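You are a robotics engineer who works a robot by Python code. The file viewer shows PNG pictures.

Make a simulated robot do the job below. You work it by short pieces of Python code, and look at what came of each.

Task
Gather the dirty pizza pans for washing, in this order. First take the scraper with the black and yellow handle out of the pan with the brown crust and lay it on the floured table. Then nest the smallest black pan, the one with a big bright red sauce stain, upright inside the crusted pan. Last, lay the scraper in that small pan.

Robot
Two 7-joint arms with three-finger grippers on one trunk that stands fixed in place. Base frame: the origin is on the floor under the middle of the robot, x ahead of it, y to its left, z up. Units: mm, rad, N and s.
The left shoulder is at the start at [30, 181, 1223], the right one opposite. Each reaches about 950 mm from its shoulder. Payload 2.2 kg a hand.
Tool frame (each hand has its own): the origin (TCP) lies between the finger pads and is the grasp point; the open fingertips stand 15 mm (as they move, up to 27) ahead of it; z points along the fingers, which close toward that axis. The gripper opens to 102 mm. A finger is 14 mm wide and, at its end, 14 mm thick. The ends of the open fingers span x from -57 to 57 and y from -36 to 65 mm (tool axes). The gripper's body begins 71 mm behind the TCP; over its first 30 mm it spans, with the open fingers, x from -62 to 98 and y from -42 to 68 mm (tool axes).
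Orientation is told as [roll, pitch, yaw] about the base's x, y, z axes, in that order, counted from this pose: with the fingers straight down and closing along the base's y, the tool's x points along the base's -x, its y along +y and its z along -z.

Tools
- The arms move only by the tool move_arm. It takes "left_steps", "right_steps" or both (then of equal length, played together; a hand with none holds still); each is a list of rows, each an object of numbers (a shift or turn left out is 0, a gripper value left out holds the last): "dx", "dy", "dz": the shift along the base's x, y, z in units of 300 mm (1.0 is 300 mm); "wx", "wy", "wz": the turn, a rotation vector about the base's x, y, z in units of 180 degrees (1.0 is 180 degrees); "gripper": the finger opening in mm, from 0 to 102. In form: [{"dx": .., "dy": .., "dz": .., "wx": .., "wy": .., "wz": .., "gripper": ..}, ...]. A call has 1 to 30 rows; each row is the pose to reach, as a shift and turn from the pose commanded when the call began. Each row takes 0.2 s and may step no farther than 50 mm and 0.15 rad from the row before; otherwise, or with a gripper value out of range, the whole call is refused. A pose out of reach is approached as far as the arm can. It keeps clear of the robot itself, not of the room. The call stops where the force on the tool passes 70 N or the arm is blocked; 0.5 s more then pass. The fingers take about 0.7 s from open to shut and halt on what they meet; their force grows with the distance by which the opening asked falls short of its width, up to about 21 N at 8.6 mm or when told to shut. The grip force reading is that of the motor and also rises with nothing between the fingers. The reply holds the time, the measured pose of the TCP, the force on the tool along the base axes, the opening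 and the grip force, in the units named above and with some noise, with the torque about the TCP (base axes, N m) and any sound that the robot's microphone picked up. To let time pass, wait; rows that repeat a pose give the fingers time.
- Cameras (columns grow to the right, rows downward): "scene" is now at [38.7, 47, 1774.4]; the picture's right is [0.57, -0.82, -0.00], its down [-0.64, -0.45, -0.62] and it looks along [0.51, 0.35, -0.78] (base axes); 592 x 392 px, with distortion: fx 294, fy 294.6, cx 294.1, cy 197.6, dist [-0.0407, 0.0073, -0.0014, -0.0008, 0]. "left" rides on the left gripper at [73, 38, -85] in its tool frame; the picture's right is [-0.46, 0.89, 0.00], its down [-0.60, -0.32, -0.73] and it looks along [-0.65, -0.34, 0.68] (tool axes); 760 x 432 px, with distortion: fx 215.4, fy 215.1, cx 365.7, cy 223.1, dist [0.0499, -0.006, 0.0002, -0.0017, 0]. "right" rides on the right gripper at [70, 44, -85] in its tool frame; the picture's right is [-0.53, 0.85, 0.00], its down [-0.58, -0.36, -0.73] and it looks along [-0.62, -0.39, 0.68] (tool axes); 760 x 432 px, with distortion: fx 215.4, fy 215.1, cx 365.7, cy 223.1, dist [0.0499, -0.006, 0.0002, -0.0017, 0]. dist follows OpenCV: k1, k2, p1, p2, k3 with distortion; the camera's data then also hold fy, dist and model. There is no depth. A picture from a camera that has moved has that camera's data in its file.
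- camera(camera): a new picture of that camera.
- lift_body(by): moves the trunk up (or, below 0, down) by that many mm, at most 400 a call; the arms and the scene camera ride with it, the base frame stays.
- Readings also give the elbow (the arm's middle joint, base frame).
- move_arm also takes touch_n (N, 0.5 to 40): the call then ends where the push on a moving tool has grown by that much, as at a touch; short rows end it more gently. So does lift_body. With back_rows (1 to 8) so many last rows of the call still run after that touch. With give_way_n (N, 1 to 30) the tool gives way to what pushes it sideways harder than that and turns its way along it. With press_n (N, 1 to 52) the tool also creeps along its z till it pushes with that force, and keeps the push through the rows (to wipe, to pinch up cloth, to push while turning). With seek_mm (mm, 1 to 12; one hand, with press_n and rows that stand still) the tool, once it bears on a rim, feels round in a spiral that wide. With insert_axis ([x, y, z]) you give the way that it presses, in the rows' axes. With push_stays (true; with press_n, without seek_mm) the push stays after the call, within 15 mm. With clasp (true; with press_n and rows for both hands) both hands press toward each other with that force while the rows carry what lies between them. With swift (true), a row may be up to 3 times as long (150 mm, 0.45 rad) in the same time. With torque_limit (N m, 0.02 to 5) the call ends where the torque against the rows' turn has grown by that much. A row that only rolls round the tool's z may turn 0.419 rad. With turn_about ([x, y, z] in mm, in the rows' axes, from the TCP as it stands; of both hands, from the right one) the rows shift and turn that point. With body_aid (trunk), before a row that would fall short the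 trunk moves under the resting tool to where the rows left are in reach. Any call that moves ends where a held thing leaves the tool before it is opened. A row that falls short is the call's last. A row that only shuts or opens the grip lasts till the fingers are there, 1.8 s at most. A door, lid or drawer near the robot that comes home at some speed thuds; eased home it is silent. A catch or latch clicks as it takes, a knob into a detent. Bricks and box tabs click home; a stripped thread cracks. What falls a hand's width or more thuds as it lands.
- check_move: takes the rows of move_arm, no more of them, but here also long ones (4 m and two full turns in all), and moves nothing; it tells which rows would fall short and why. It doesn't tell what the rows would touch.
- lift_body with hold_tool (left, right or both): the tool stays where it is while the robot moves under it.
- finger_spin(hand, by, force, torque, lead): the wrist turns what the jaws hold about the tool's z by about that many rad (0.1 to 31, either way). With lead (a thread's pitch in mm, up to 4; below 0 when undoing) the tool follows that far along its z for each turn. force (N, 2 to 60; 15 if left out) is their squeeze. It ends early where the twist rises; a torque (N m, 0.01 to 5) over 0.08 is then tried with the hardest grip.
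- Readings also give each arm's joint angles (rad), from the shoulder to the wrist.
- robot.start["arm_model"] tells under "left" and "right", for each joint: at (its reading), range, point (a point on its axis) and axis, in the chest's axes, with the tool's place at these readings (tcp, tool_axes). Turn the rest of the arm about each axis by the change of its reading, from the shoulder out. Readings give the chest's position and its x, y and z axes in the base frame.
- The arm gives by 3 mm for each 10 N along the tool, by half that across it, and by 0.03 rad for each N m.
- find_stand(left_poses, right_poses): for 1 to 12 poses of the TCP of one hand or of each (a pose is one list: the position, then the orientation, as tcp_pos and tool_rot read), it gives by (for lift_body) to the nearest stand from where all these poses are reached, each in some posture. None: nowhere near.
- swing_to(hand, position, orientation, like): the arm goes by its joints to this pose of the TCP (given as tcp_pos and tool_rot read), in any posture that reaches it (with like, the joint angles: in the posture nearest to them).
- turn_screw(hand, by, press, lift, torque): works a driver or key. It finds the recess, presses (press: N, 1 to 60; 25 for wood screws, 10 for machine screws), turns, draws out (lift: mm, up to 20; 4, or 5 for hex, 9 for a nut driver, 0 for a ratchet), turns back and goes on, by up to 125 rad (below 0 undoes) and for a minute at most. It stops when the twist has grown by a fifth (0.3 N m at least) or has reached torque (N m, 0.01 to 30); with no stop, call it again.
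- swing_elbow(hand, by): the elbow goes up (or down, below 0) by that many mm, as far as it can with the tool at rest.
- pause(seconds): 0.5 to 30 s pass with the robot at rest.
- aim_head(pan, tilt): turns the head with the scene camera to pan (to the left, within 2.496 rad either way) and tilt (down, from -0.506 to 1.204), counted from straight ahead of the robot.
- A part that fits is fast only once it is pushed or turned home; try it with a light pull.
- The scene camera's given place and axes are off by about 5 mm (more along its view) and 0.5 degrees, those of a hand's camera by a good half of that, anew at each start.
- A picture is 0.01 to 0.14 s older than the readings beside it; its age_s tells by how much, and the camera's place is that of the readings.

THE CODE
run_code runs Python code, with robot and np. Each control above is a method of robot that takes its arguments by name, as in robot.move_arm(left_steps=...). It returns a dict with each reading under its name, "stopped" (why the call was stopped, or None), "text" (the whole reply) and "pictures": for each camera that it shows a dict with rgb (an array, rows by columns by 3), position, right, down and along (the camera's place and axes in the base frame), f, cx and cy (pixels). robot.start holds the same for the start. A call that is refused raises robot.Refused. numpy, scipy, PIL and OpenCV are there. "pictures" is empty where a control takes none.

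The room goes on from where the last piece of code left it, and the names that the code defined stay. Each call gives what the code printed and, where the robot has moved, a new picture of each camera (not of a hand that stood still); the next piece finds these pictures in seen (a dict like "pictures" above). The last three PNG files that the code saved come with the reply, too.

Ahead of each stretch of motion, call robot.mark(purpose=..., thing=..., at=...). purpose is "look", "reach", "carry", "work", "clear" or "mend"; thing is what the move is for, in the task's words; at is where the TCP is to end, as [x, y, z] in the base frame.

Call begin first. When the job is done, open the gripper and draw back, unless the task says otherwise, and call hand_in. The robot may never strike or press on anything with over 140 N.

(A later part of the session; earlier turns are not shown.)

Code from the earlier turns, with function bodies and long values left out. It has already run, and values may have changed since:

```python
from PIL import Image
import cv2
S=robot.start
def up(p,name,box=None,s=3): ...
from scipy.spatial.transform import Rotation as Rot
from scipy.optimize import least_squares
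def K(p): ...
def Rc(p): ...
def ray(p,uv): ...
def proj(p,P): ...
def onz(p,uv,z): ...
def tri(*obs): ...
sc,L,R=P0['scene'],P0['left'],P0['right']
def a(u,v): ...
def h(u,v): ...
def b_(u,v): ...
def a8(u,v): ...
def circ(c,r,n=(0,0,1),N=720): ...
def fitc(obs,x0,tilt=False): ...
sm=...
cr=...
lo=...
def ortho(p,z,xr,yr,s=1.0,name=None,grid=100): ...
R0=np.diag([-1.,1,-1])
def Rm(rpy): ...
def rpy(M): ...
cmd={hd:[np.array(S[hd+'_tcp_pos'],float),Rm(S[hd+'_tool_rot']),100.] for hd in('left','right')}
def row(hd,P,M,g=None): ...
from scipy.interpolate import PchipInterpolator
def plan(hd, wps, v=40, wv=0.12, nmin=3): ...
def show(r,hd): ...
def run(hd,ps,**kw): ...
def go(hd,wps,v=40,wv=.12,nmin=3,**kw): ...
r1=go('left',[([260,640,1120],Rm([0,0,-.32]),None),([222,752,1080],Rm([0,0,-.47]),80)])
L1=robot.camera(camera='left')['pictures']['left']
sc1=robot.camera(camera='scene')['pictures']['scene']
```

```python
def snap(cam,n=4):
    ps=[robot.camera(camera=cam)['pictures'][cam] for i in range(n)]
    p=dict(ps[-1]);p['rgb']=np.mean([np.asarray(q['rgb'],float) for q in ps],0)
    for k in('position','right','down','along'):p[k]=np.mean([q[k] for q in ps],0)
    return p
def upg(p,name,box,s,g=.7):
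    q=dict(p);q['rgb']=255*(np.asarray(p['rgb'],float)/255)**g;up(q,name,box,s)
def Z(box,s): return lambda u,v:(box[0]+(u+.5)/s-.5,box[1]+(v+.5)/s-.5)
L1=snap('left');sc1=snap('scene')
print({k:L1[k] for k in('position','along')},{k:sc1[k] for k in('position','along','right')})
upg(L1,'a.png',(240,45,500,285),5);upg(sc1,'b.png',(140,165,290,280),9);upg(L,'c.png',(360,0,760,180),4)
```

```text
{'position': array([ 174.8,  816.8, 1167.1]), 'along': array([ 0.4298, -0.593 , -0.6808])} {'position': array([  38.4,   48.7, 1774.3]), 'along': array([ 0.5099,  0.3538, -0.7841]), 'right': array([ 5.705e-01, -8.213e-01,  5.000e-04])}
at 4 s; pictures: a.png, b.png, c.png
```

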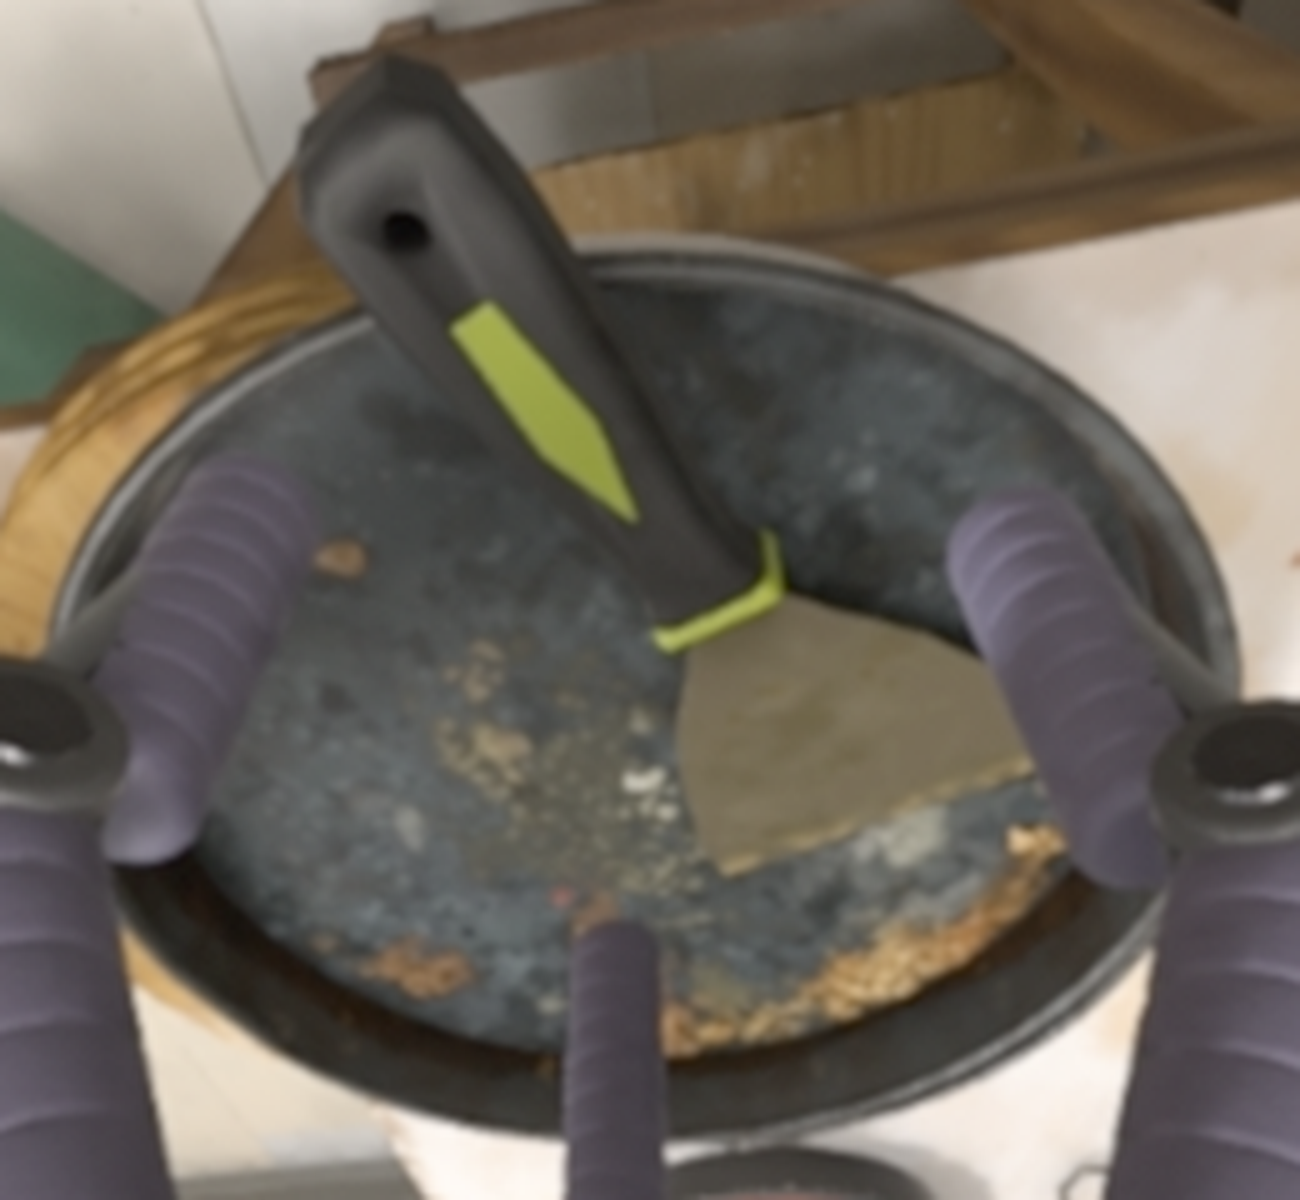

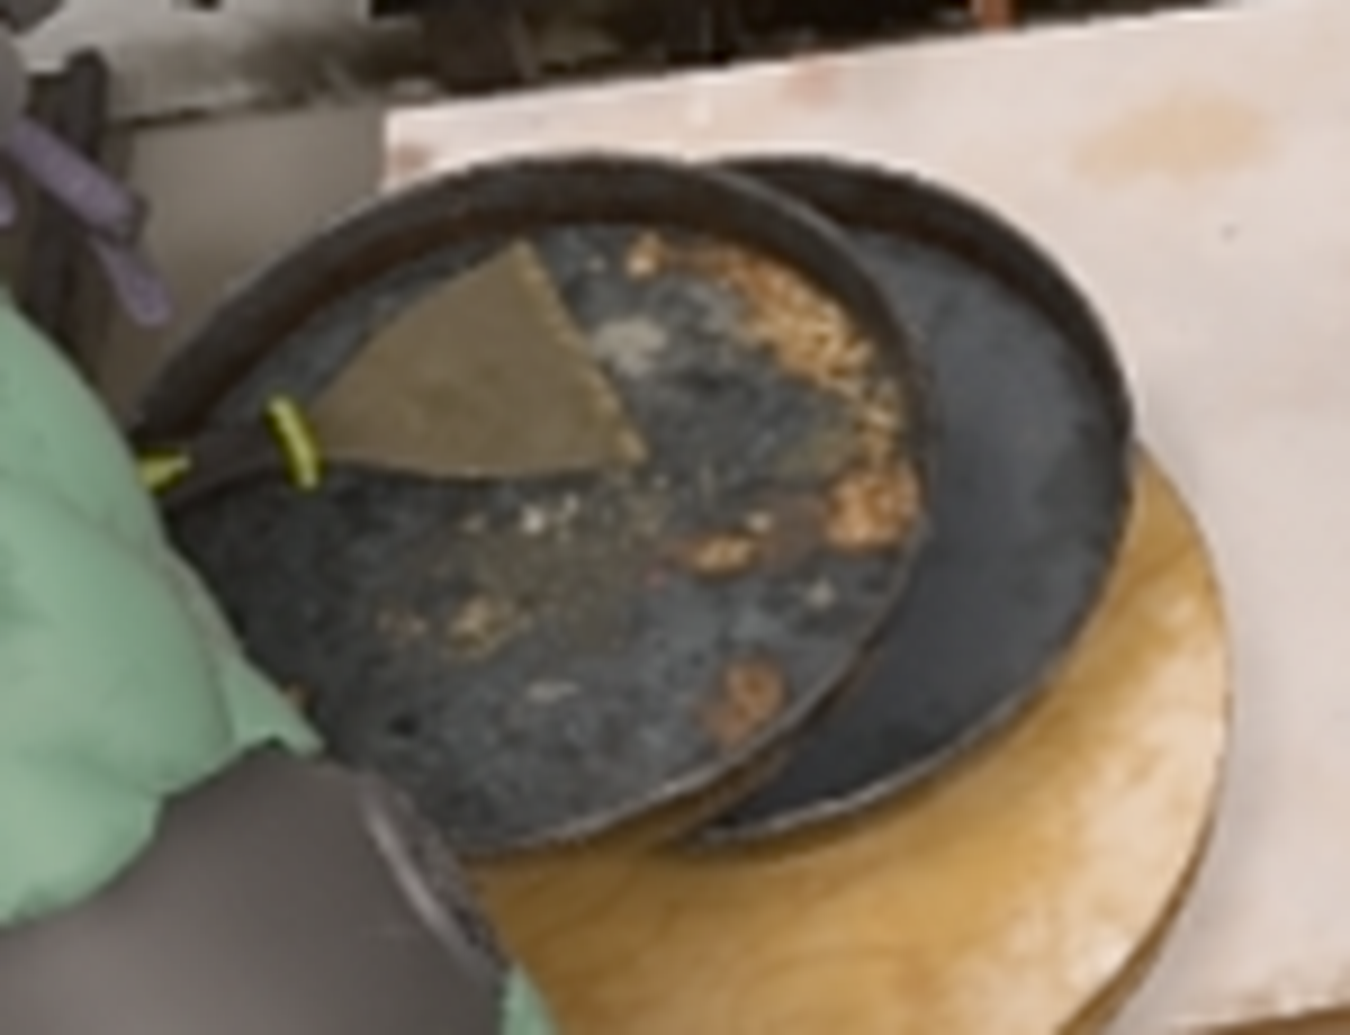

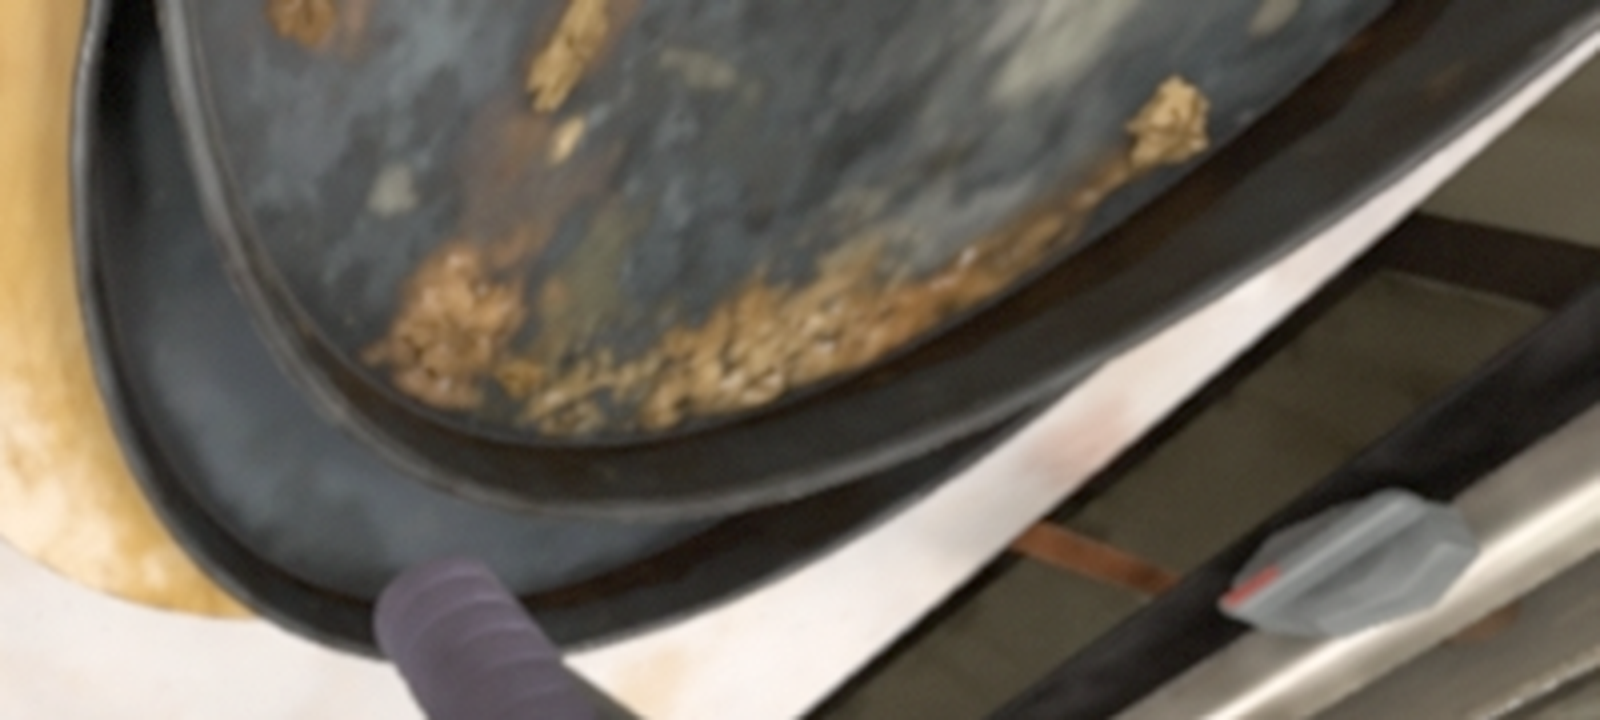

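```python
zl=Z((240,45),5);zs=Z((140,165),9);zc=Z((360,0),4)
for p,n in((sc,'scene'),(sc1,'scene'),(L,'left'),(L1,'left'),(R,'right')):p['name']=n
feat={
'ferrule end':[(sc,a(920,195)),(L,h(858,538)),(R,h(1255,290))],
'ferrule front':[(sc,a(862,208)),(L,h(877,510)),(R,h(1343,203))],
'tcorner':[(sc,a(1535,470)),(L,h(573,610)),(R,h(686,516))],
'stain tip':[(sc,a(933,383)),(L,h(733,484)),(R,h(1055,150))],
'tcorner2':[(sc1,zs(385,115)),(L1,h(1198,130))],
'white':[(sc1,zs(535,518)),(L1,zl(642,778))],
'reddot':[(sc1,zs(657,577)),(L1,zl(562,896))],
'grey':[(sc1,zs(820,593)),(L1,zl(550,1000)),(L,zc(393,190))],
'grey2':[(sc1,zs(550,689)),(L1,zl(409,825))],
'crumbA':[(sc1,zs(645,257)),(L1,zl(1032,840)),(L,zc(1170,122))],
'crumbB':[(sc,a8(337,622)),(L1,zl(341,558))],
'crumbC':[(sc1,zs(760,522)),(L,zc(567,140))],
'bladeR':[(sc1,zs(645,460)),(L1,zl(724,875))],
'ytip':[(sc,a8(252,411)),(L1,zl(638,523))],
'collar':[(sc1,zs(297,440)),(L1,zl(720,617))],
}
names=['scene','left','right']
def corr(p,X):
    i=names.index(p['name']);x=X[6*i:6*i+6];q=dict(p);M=Rc(p)
    q['position']=np.array(p['position'])+M.T@x[:3];M2=Rot.from_rotvec(x[3:]).as_matrix()@M
    q['right'],q['down'],q['along']=M2;return q
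rims={'small':sm,'crust':[(sc1,[zs(*q) for q in [(140,415),(240,295),(400,195),(580,152),(720,170),(850,245),(920,360),(935,470),(900,600),(790,730),(640,820),(480,858)]]),
 (L,[zc(*q) for q in [(158,10),(185,150),(250,320),(350,440),(480,502),(620,522),(800,492),(1000,412),(1250,270),(1580,35)]]),
 (L1,[zl(*q) for q in [(52,630),(110,495),(220,380),(340,315),(620,250),(800,265),(980,335),(1130,455),(1225,600),(1240,680),(1130,925),(1000,1035),(850,1105),(700,1135),(500,1128),(330,1075),(200,995),(125,915)]])],
 'low':[(sc1,[zs(*q) for q in [(790,155),(930,182),(1050,270),(1120,380),(1135,470),(1100,600),(1000,725),(860,812),(720,842)]]),(L,[zc(*q) for q in [(88,10),(70,150),(80,320),(130,470),(230,595),(360,658),(620,640),(800,560),(980,450)]])]}
keys=list(feat)
def res(X):
    o=list(X[:18]/np.array([5,5,7,.009,.009,.009]+[3,3,3,.005,.005,.005]*2));C={}
    def cc(p):
        if id(p) not in C:C[id(p)]=corr(p,X)
        return C[id(p)]
    for j,k in enumerate(keys):
        for p,uv in feat[k]:o+=list((proj(cc(p),X[18+3*j:21+3*j])[0]-uv)/.7)
    b=18+3*len(keys)
    for j,k in enumerate(rims):
        x=X[b+6*j:b+6*j+6];n=np.array([x[4],x[5],1.]);o+=list(x[4:]/(.1 if k=='crust' else .003))
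        for p,pts in rims[k]:
            for uv in pts:
                oo,d=ray(cc(p),uv);t=(x[:3]-oo)@n/(d@n);o.append((np.linalg.norm(oo+t*d-x[:3])-x[3])*p['f']/t/.8)
    return np.array(o)
X0=np.r_[np.zeros(18),np.concatenate([tri(*feat[k])[0] for k in keys]),679,292,858,133,0,0,312,638,950,157,0,0,370,597,916,157,0,0]
sol=least_squares(res,X0,loss='soft_l1',x_scale='jac');X=sol.x
np.set_printoptions(suppress=True,precision=3,linewidth=150)
print(X[:18].reshape(3,6),np.sqrt(np.mean(sol.fun**2)))
for j,k in enumerate(keys):print(k,X[18+3*j:21+3*j].round(1))
print(X[-18:].reshape(3,6))
CX=X[:18].copy();cL1=corr(L1,CX)
```

```text
[[ 0.13  -0.504 -1.882  0.009  0.001 -0.001]
 [-1.249  0.779 -2.474  0.004 -0.002  0.005]
 [ 1.484 -2.739  1.201 -0.002  0.004 -0.   ]] 0.6762650162778747
ferrule end [904.9 355.9 843. ]
ferrule front [857.8 401.9 833.8]
tcorner [ 939.4 -287.2  829. ]
stain tip [703.  229.8 827.2]
tcorner2 [456.5 928.8 829. ]
white [306.9 640.  916.5]
reddot [315.4 581.6 918.1]
grey [345.6 526.7 916. ]
grey2 [257.4 580.4 917.2]
crumbA [423.2 694.7 920.3]
crumbB [199.4 655.9 918. ]
crumbC [356.4 567.1 916.9]
bladeR [352.7 623.5 919.5]
ytip [238.9 729.6 967.2]
collar [271.8 716.6 954.7]
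[[673.91  289.395 862.024 131.066  -0.002   0.001]
 [307.722 636.452 949.217 158.448   0.002  -0.001]
 [369.955 598.432 908.439 161.621  -0.     -0.   ]]
at 4 s; pictures: none, as the robot has not moved
```

```python
def gam(p,g=.7):
    q=dict(p);q['rgb']=255*(np.asarray(p['rgb'],float)/255)**g;return q
ortho(gam(cL1),962,(120,420),(580,850),4,'a.png',20)
csc1=corr(sc1,CX);csc=corr(sc,CX)
print('blade',onz(csc1,zs(522,240),919),onz(csc1,zs(645,460),919))
print('collar ends',tri((csc1,zs(275,400)),(cL1,zl(775,590))),tri((csc1,zs(312,470)),(cL1,zl(660,643))))
print('yellow wide',tri((csc,a8(205,425)),(cL1,zl(568,435))))
for z in(965,970,975,980):print(z,onz(cL1,zl(470,315),z),onz(cL1,zl(405,230),z),onz(cL1,zl(360,130),z))
print('floor',fitc([(cL1,[zl(*q) for q in[(195,860),(280,950),(400,1015),(540,1055),(700,1055),(850,1018),(980,945),(1060,870)]]),(corr(L,CX),[zc(*q) for q in[(380,385),(480,432),(620,440),(780,405),(950,325),(1150,200),(1385,10)]]),(csc1,[zs(*q) for q in[(230,405),(330,310),(450,245),(600,220),(740,245),(850,325)]])],[308,636,917,150]))
print('small floor',fitc([(corr(R,CX),[h(*q) for q in[(1000,225),(1050,243),(1120,232),(1220,180),(1320,92),(1390,8)]]),(csc,[b_(*q) for q in[(275,470),(320,375),(420,315),(560,295),(700,330),(810,415),(868,510),(870,580)]])],[674,289,830,122]))
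```

```text
blade [402.066 744.74  919.   ] [351.328 623.057 919.   ]
collar ends (array([274.9, 731.5, 960.3]), [0.0, 0.0]) (array([264.7, 701.8, 952.3]), [1.3, 1.3])
yellow wide (array([218.6, 736.9, 969.4]), [1.1, 1.1])
965 [193.139 742.654 965.   ] [178.156 747.605 965.   ] [166.449 755.659 965.   ]
970 [192.647 744.475 970.   ] [178.031 749.305 970.   ] [166.61  757.162 970.   ]
975 [192.155 746.297 975.   ] [177.905 751.006 975.   ] [166.771 758.666 975.   ]
980 [191.663 748.119 980.   ] [177.78  752.706 980.   ] [166.932 760.169 980.   ]
floor (array([306.015, 636.458, 919.538, 147.83 ]), array([-0.5,  0.4, -0.1,  0.8, -0.1, -0.6, -1. , -0.6, -0. ,  0.2,  0. ,  0.5,  0. ,  0.3,  0.3, -0.6,  0. ,  0.9,  0.8,  0.4, -0.6]))
small floor (array([681.438, 292.162, 825.263, 118.082]), array([-0.5,  0. ,  0.4,  0.4, -0.3, -0.1, -0.1,  0.6, -0.1, -0.3, -0.3, -0.3,  0.6,  0.4]))
at 4 s; pictures: a.png
```

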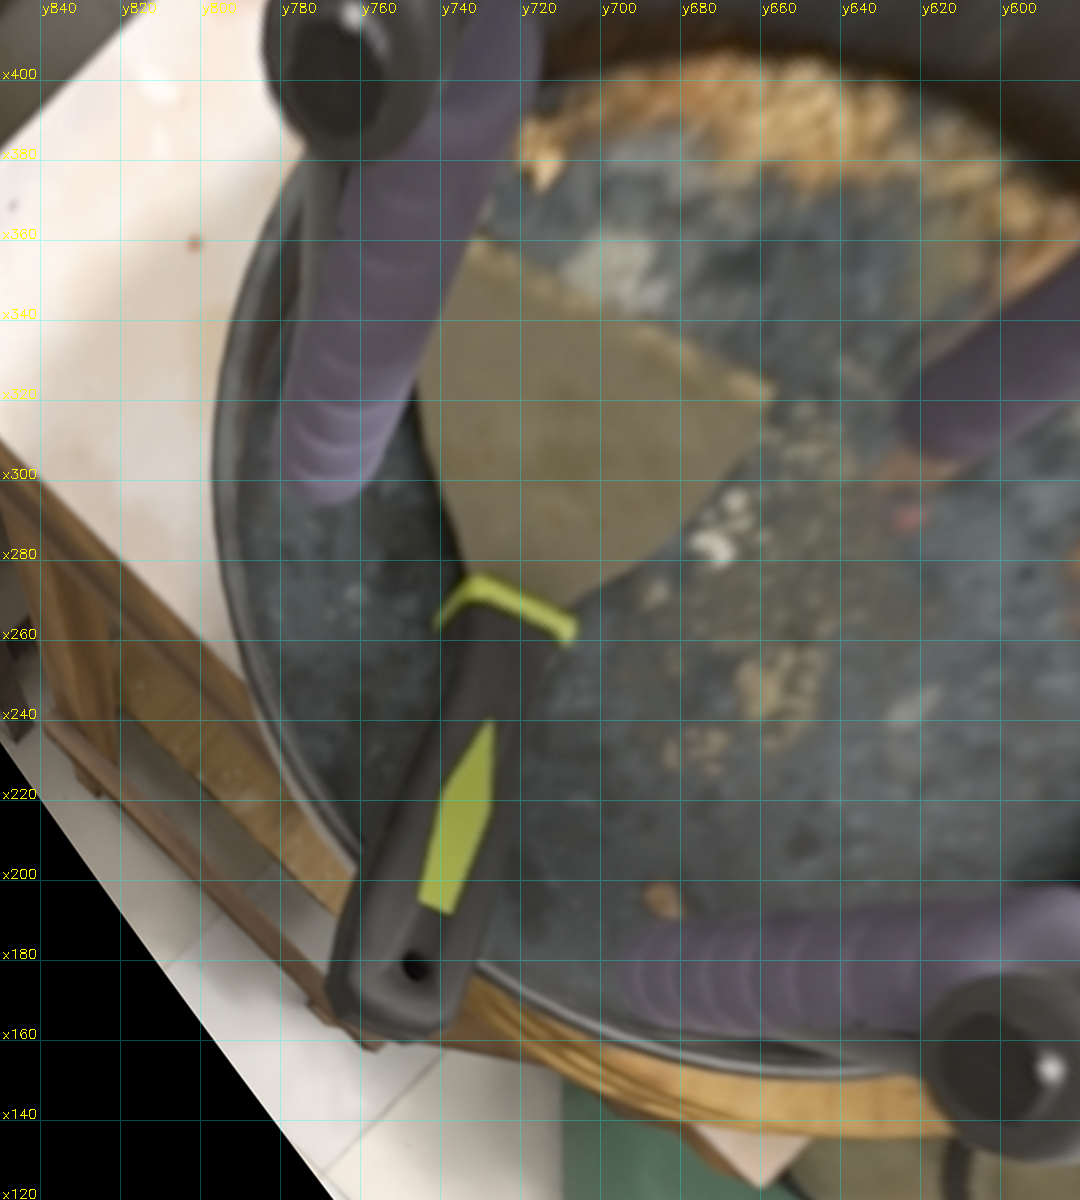

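```python
def Mt(yaw,tx=0,ty=0):
    # yaw about base z; tx: tool x raised by this angle; ty: tool y raised by this angle
    return Rot.from_euler('z',yaw).as_matrix()@Rot.from_euler('y',tx).as_matrix()@Rot.from_euler('x',ty).as_matrix()@R0
Mg=Mt(np.radians(-21),np.radians(12));print(Mg)
Hc=np.array([234,732,952.]);Pg=Hc-7.5*Mg[:,1]-17*Mg[:,2];print(Pg)
robot.mark(purpose='reach',thing='scraper with the black and yellow handle',at=Pg.tolist())
r=go('left',[(Pg-42*Mg[:,2],Mg,63)],v=30)
L2=snap('left');L2['name']='left';cL2=corr(L2,CX)
upg(L2,'a.png',(220,20,520,300),4)
```

```text
[[-0.913  0.358 -0.194]
 [ 0.351  0.934  0.075]
 [ 0.208  0.    -0.978]]
[234.612 723.731 968.629]
t 4.9 stopped None {'tcp_pos': [243.3, 719.7, 1012.5], 'tool_rot': [0.005, 0.204, -0.363], 'wrist_force': [0.3, 0.9, 0.0], 'moment': [0.01, -0.01, -0.02], 'opening': 60.9, 'gripper_force': 0.1, 'joint angles': [1.086, 0.457, 0.101, 1.454, -0.476, 0.887, -1.155], 'elbow': [127.6, 463.9, 1447.1]}
   left joints allow a turn about the tool's z of: [1.745, -4.189]
   trunk travel left (down, up): [-308.0, 232.0]
at 5 s; pictures: scene, left, a.png
```

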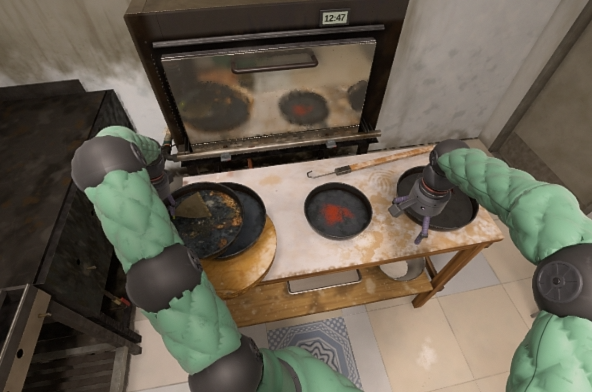

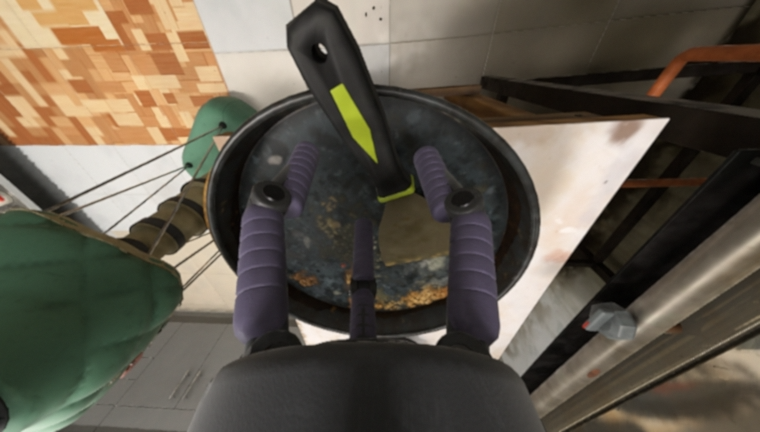

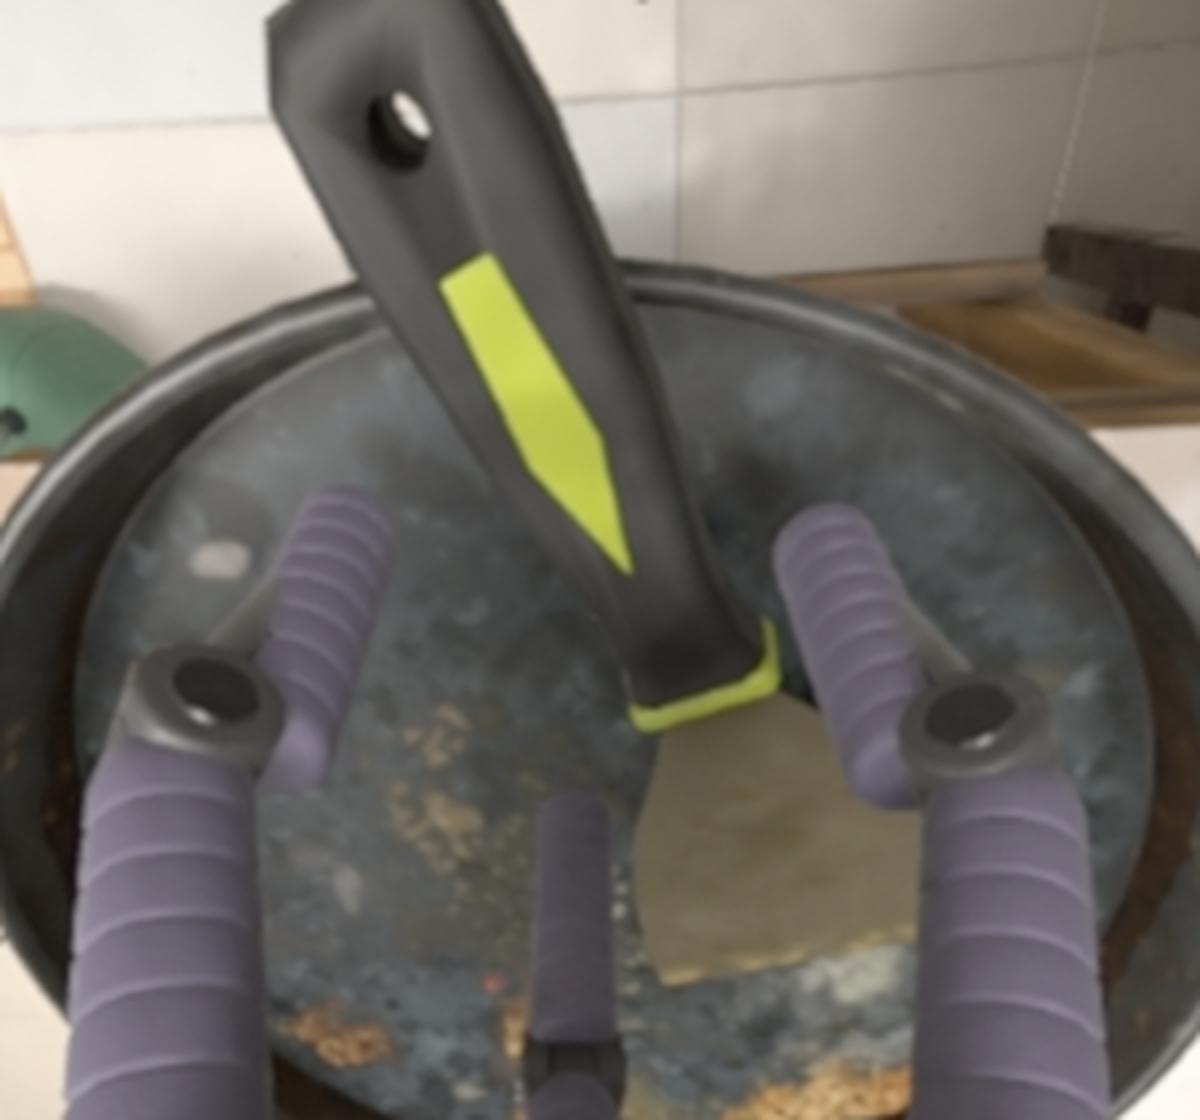

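```python
z2=Z((220,20),4)
pairs={'ytip':((638,523),(630,575)),'yA':((450,328),(440,283)),'yB':((492,301),(491,253)),'yC':((540,455),(530,467)),'yD':((597,418),(601,438)),'colL':((662,650),(640,730)),'colR':((783,595),(777,688)),'colRb':((766,532),(767,618)),'blade':((724,875),(662,985)),'red':((562,896),(494,982))}
SP={}
for k,(p,q) in pairs.items():
    P,e=tri((cL1,zl(*p)),(cL2,z2(*q)));SP[k]=P;print(k,P,e,((P-Pg)@Mg).round(1))
print(tri((csc,a8(252,411)),(cL2,z2(630,575))),tri((csc1,zs(657,577)),(cL2,z2(494,982))))
Pn=np.array(r['left_tcp_pos']);Mn=Rm(r['left_tool_rot'])
im=np.array(Image.open('a.png'))
def draw(im,p,P,box,s,col=(255,0,0)):
    uv=(proj(p,P)+.5-np.array(box))*s-.5;cv2.polylines(im,[np.int32(np.round(uv))],False,col,1)
for ang in(90,210,330):
    c0=37.5*np.array([np.cos(np.radians(ang)),np.sin(np.radians(ang)),0])
    for zz,col in((26,(255,0,0)),(15,(0,255,0)),(0,(0,255,255))):draw(im,cL2,Pn+circ(c0+[0,0,zz],7,N=30)@Mn.T,(220,20),4,col)
    draw(im,cL2,Pg+circ(c0+[0,0,17],7,N=30)@Mg.T,(220,20),4,(255,255,255))
draw(im,cL2,circ([307.7,636.5,949],158.4),(220,20),4)
Image.fromarray(im).save('b.png')
```

```text
ytip [237.9 731.4 971. ] [0.1, 0.1] [ 0.2  8.3 -2.4]
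yA [190.3 744.2 978.5] [0.4, 0.4] [49.7  3.2  0.5]
yB [193.6 751.9 979.5] [0.1, 0.1] [49.6 11.6 -0.6]
yC [214.  734.4 977. ] [0.4, 0.4] [24.3  2.6 -3.4]
yD [219.6 743.9 972. ] [0.2, 0.2] [21.5 13.4  1.1]
colL [259.3 711.6 972.8] [0.5, 0.5] [-25.9  -2.5  -9.8]
colR [276.  732.3 962.1] [0.2, 0.2] [-36.1  22.8  -1. ]
colRb [266.6 738.6 954.7] [0.1, 0.1] [-26.9  25.3   8.5]
blade [356.6 620.1 914.5] [0.4, 0.4] [-159.   -53.    21.5]
red [330.3 556.9 891.8] [0.0, 0.0] [-161.8 -121.5   44.1]
(array([238. , 729.9, 965.6]), [1.3, 1.3]) (array([315.7, 582.2, 917.3]), [0.1, 0.1])
at 5 s; pictures: b.png
```

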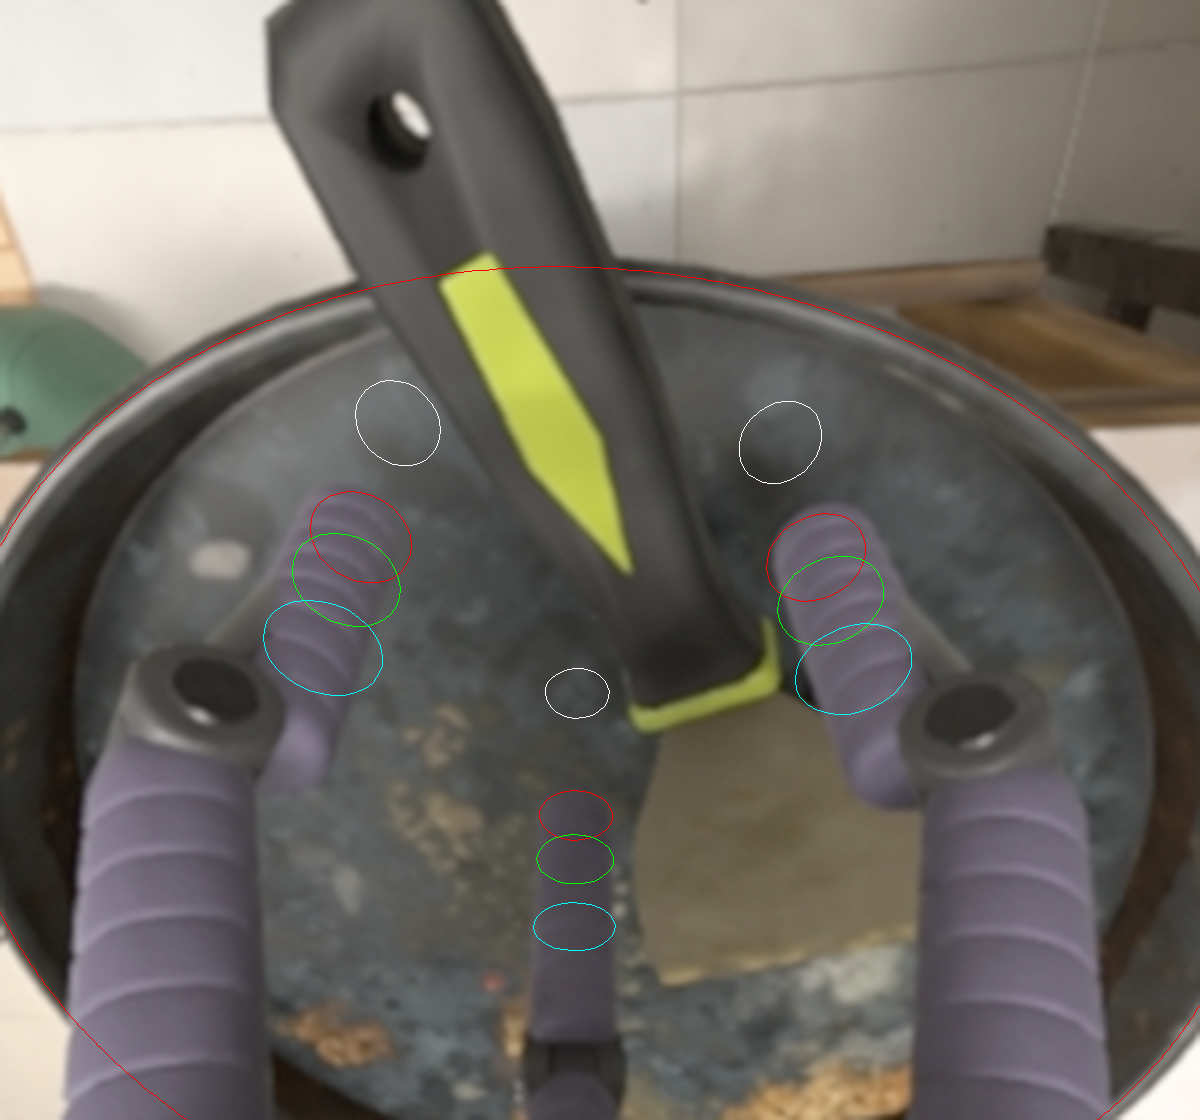

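```python
Pg2=Pg+3*Mg[:,0]
ps=plan('left',[(Pg2,Mg,None)],v=20)
ps+=[(Pg2,Mg,20.)]
r=run('left',ps)
L3=snap('left',2);upg(L3,'a.png',(160,0,600,330),3)
```

```text
t 7.2 stopped None {'tcp_pos': [229.8, 722.8, 971.0], 'tool_rot': [0.008, 0.208, -0.363], 'wrist_force': [-0.6, 0.5, 1.4], 'moment': [-0.01, 0.02, -0.02], 'opening': 43.4, 'gripper_force': 20.8, 'joint angles': [1.121, 0.51, 0.131, 1.44, -0.499, 0.813, -1.148], 'elbow': [133.2, 478.7, 1425.1]}
   left joints allow a turn about the tool's z of: [1.745, -4.189]
   trunk travel left (down, up): [-308.0, 232.0]
at 7 s; pictures: scene, left, a.png
```

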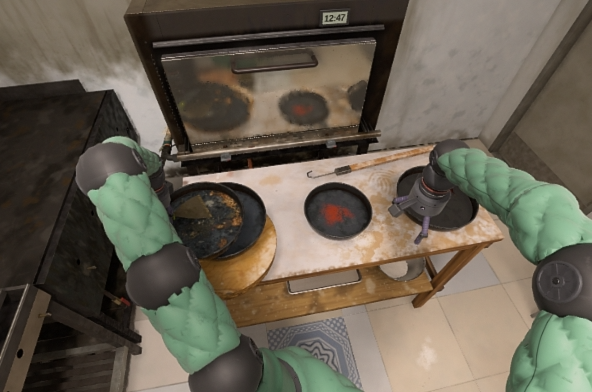

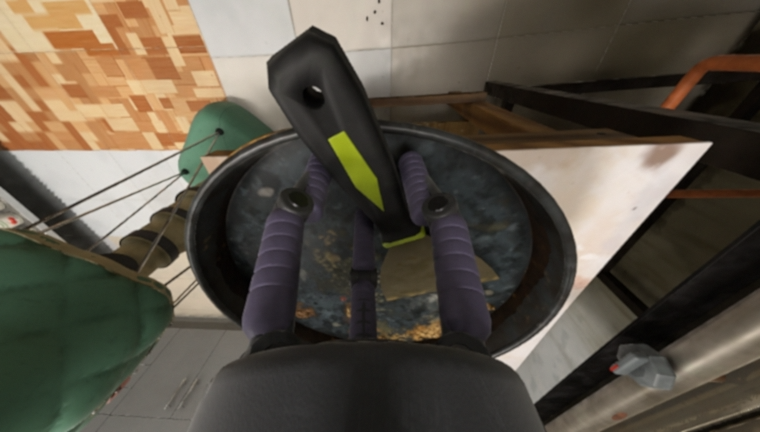

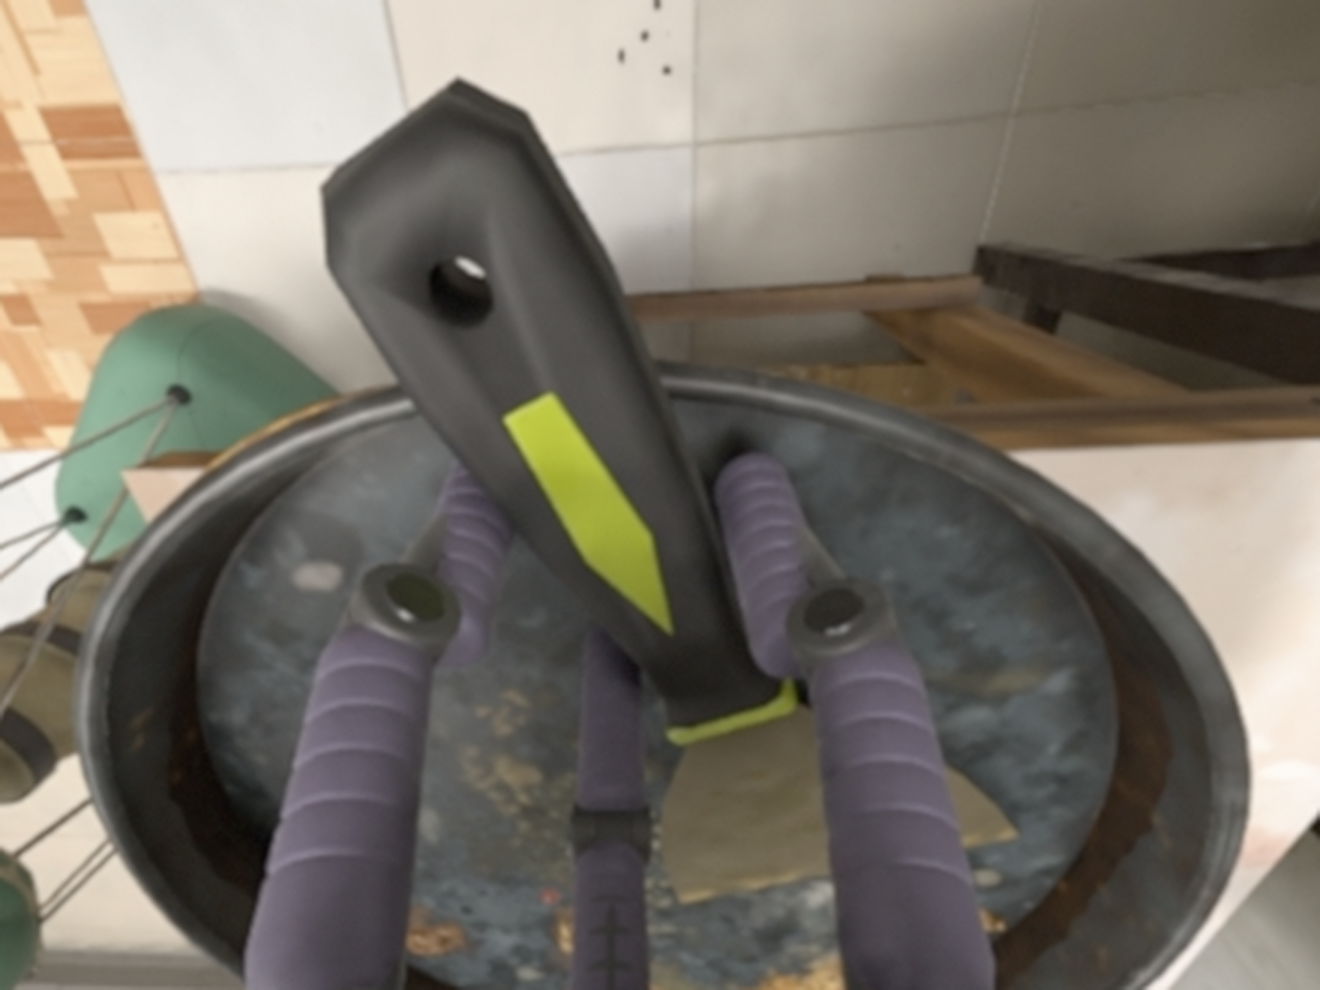

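```python
B=np.array([onz(csc1,zs(*q),872) for q in[(1140,445),(1200,530),(1230,660),(1210,790),(1140,920),(1040,1030)]]);print(B.round())
Mp=Mt(np.radians(45),np.radians(1.5));Pp=np.array([597,478,857.])
ps=plan('left',[([236,721,1020],Mt(np.radians(-21),np.radians(9)),None),([330,660,1045],Mt(np.radians(-3),np.radians(4)),None),([550,497,1020],Mt(np.radians(40),np.radians(1.5)),None),([595,479,950],Mp,None),(Pp+[0,0,22],Mp,None)],v=42)
ck=robot.check_move(left_steps=[row('left',*p) for p in ps]);print(len(ps),ck['text'])
if 'every row' in ck['text']:
    robot.mark(purpose='carry',thing='scraper with the black and yellow handle',at=Pp.tolist())
    r=run('left',ps)
    L4=snap('left',3);L4['name']='left';upg(L4,'a.png',None,2)
```

```text
[[492. 491. 872.]
 [473. 445. 872.]
 [431. 399. 872.]
 [382. 371. 872.]
 [325. 360. 872.]
 [271. 363. 872.]]
17 every row is in reach
t 11.2 stopped None {'tcp_pos': [596.5, 476.2, 882.3], 'tool_rot': [0.0, 0.023, 0.788], 'wrist_force': [-0.2, 0.5, -1.1], 'moment': [-0.02, -0.04, -0.02], 'opening': 42.7, 'gripper_force': 21.6, 'joint angles': [0.508, 0.949, 0.178, 1.016, -0.393, 0.88, 0.517], 'elbow': [325.5, 388.6, 1313.8]}
   left joints allow a turn about the tool's z of: [3.491, -2.443]
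   trunk travel left (down, up): [-308.0, 232.0]
at 11 s; pictures: scene, left, a.png
```

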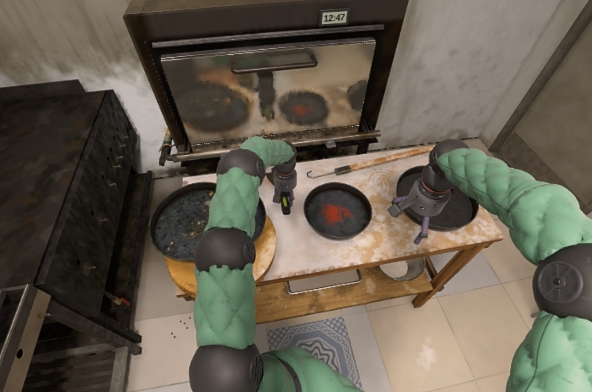

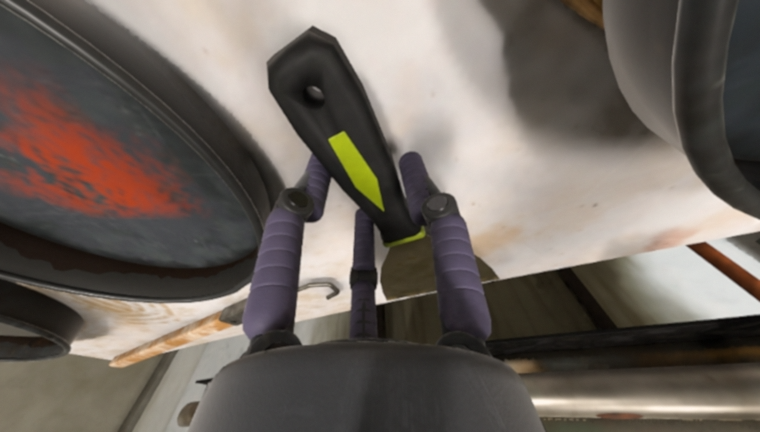

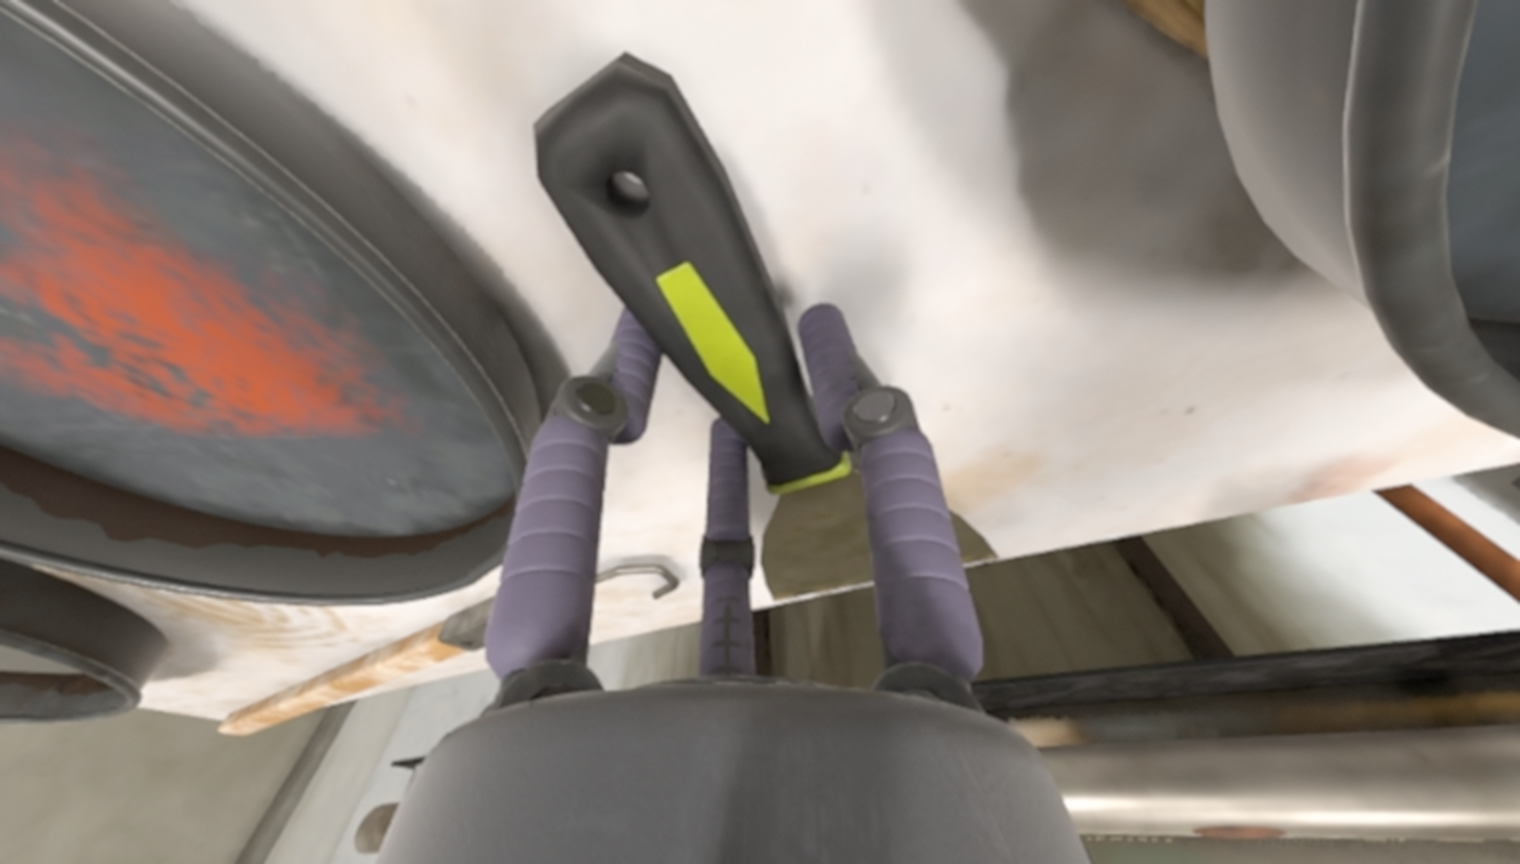

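```python
P=cmd['left'][0].copy()
r=run('left',[(P-[0,0,d],Mp,None) for d in(5,10,15,19,22,24,26,28,30,32,34)],touch_n=3)
L5=snap('left',3);L5['name']='left';upg(L5,'a.png',None,2)
```

```text
t 13.3 stopped stopped in row 8 (left hand): the force on the tool changed by as much as was asked; the commanded pose now lies on the row's line, as far along as the tool got {'tcp_pos': [595.9, 477.0, 857.9], 'tool_rot': [0.0, 0.025, 0.788], 'wrist_force': [-0.2, 0.5, -1.2], 'moment': [0.0, 0.01, -0.03], 'opening': 42.7, 'gripper_force': 20.4, 'joint angles': [0.52, 0.993, 0.183, 0.988, -0.398, 0.859, 0.515], 'elbow': [329.7, 390.6, 1294.9]}
   left joints allow a turn about the tool's z of: [3.491, -2.443]
   trunk travel left (down, up): [-308.0, 232.0]
   stopped in row 8 (left hand): the force on the tool changed by as much as was asked; the commanded pose now lies on the row's line, as far along as the tool got
at 13 s; pictures: scene, left, a.png
```

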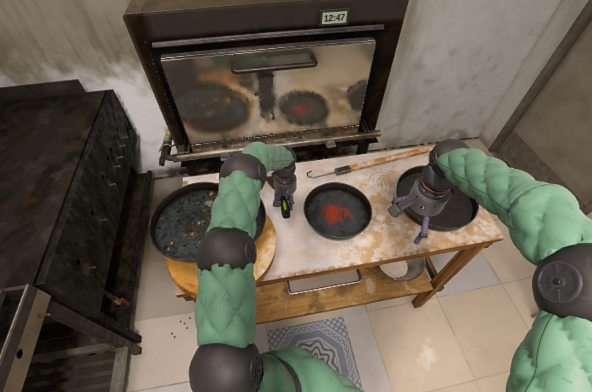

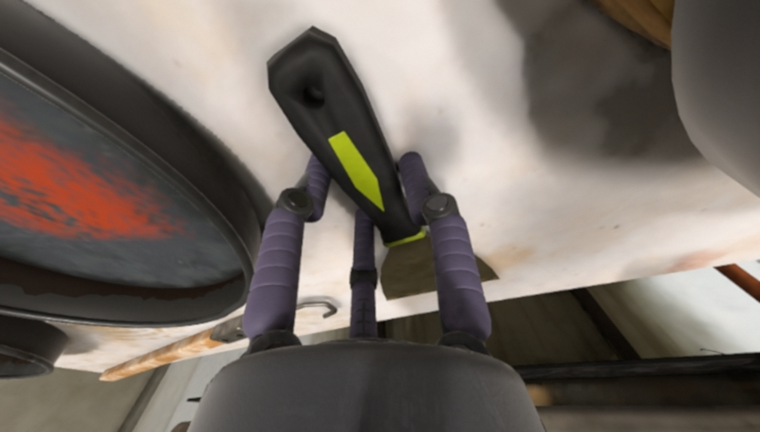

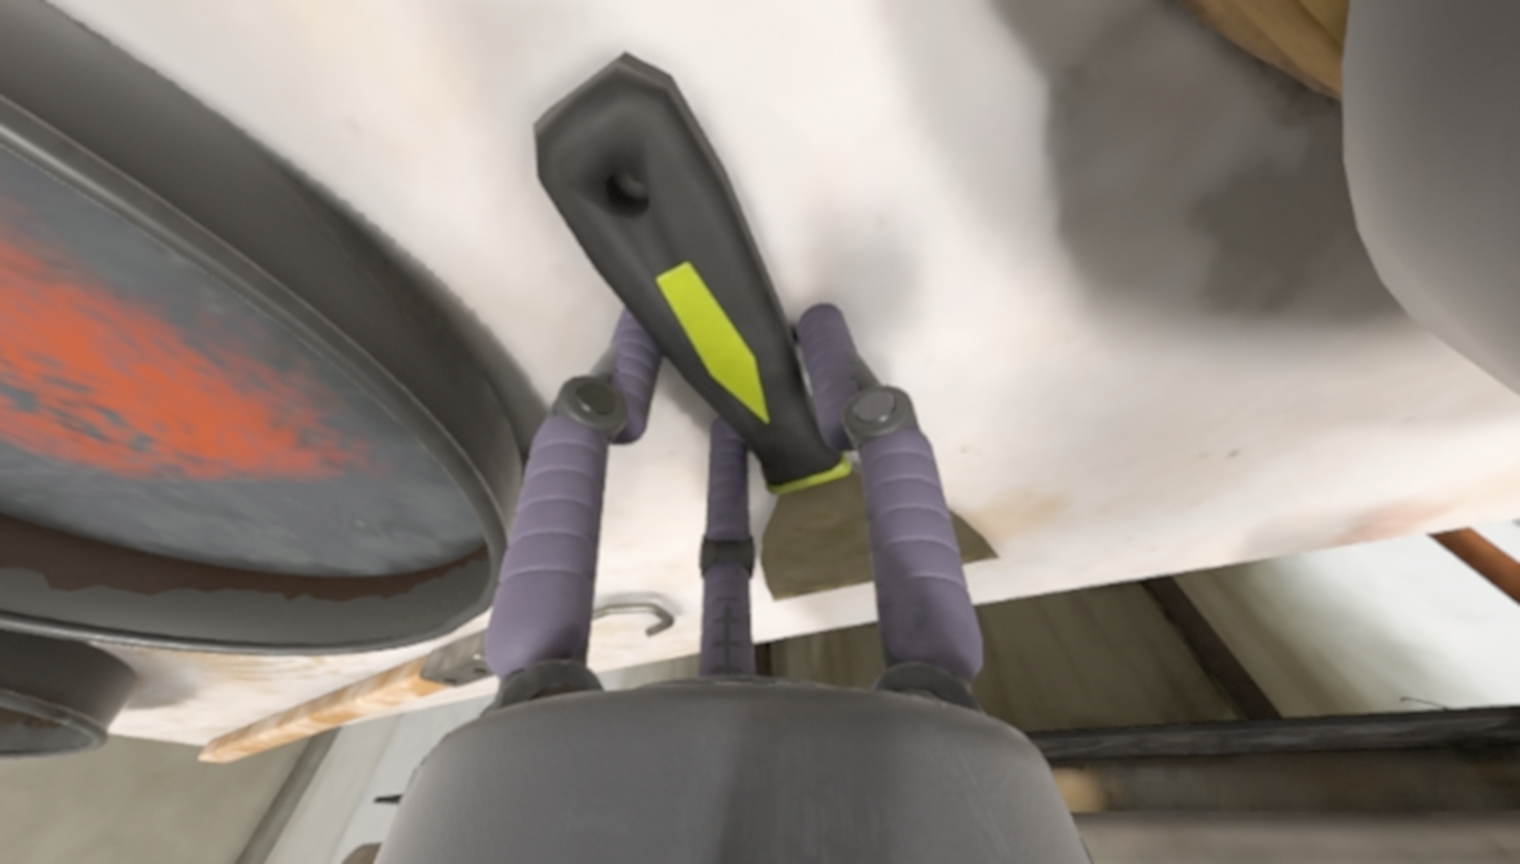

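```python
Pscr=np.array(r['left_tcp_pos']);Mscr=Rm(r['left_tool_rot'])
cL4=corr(L4,CX);cL5=corr(L5,CX)
for p,n,box,s in((cL4,'a.png',(0,0,300,330),3.5),(cL5,'b.png',(0,0,300,340),3.5),(corr(R,CX),'c.png',(460,0,760,160),5)):
    upg(p,n,box,s,.55);im=np.array(Image.open(n))
    for c,rr,col in(([674,289.4,862],131,(255,0,0)),([674,289.4,829],120,(0,255,0))):
        Q=circ(c,rr,N=180);C=(Q-p['position'])@Rc(p).T;Q=Q[(C[:,2]>0)&(np.hypot(C[:,0],C[:,1])<2.2*C[:,2])]
        for u in (proj(p,Q)+.5-np.array(box[:2]))*s-.5:cv2.circle(im,tuple(int(round(x)) for x in u),2,col,-1)
    Image.fromarray(im).save(n)
```

```text
at 13 s; pictures: a.png, b.png, c.png
```

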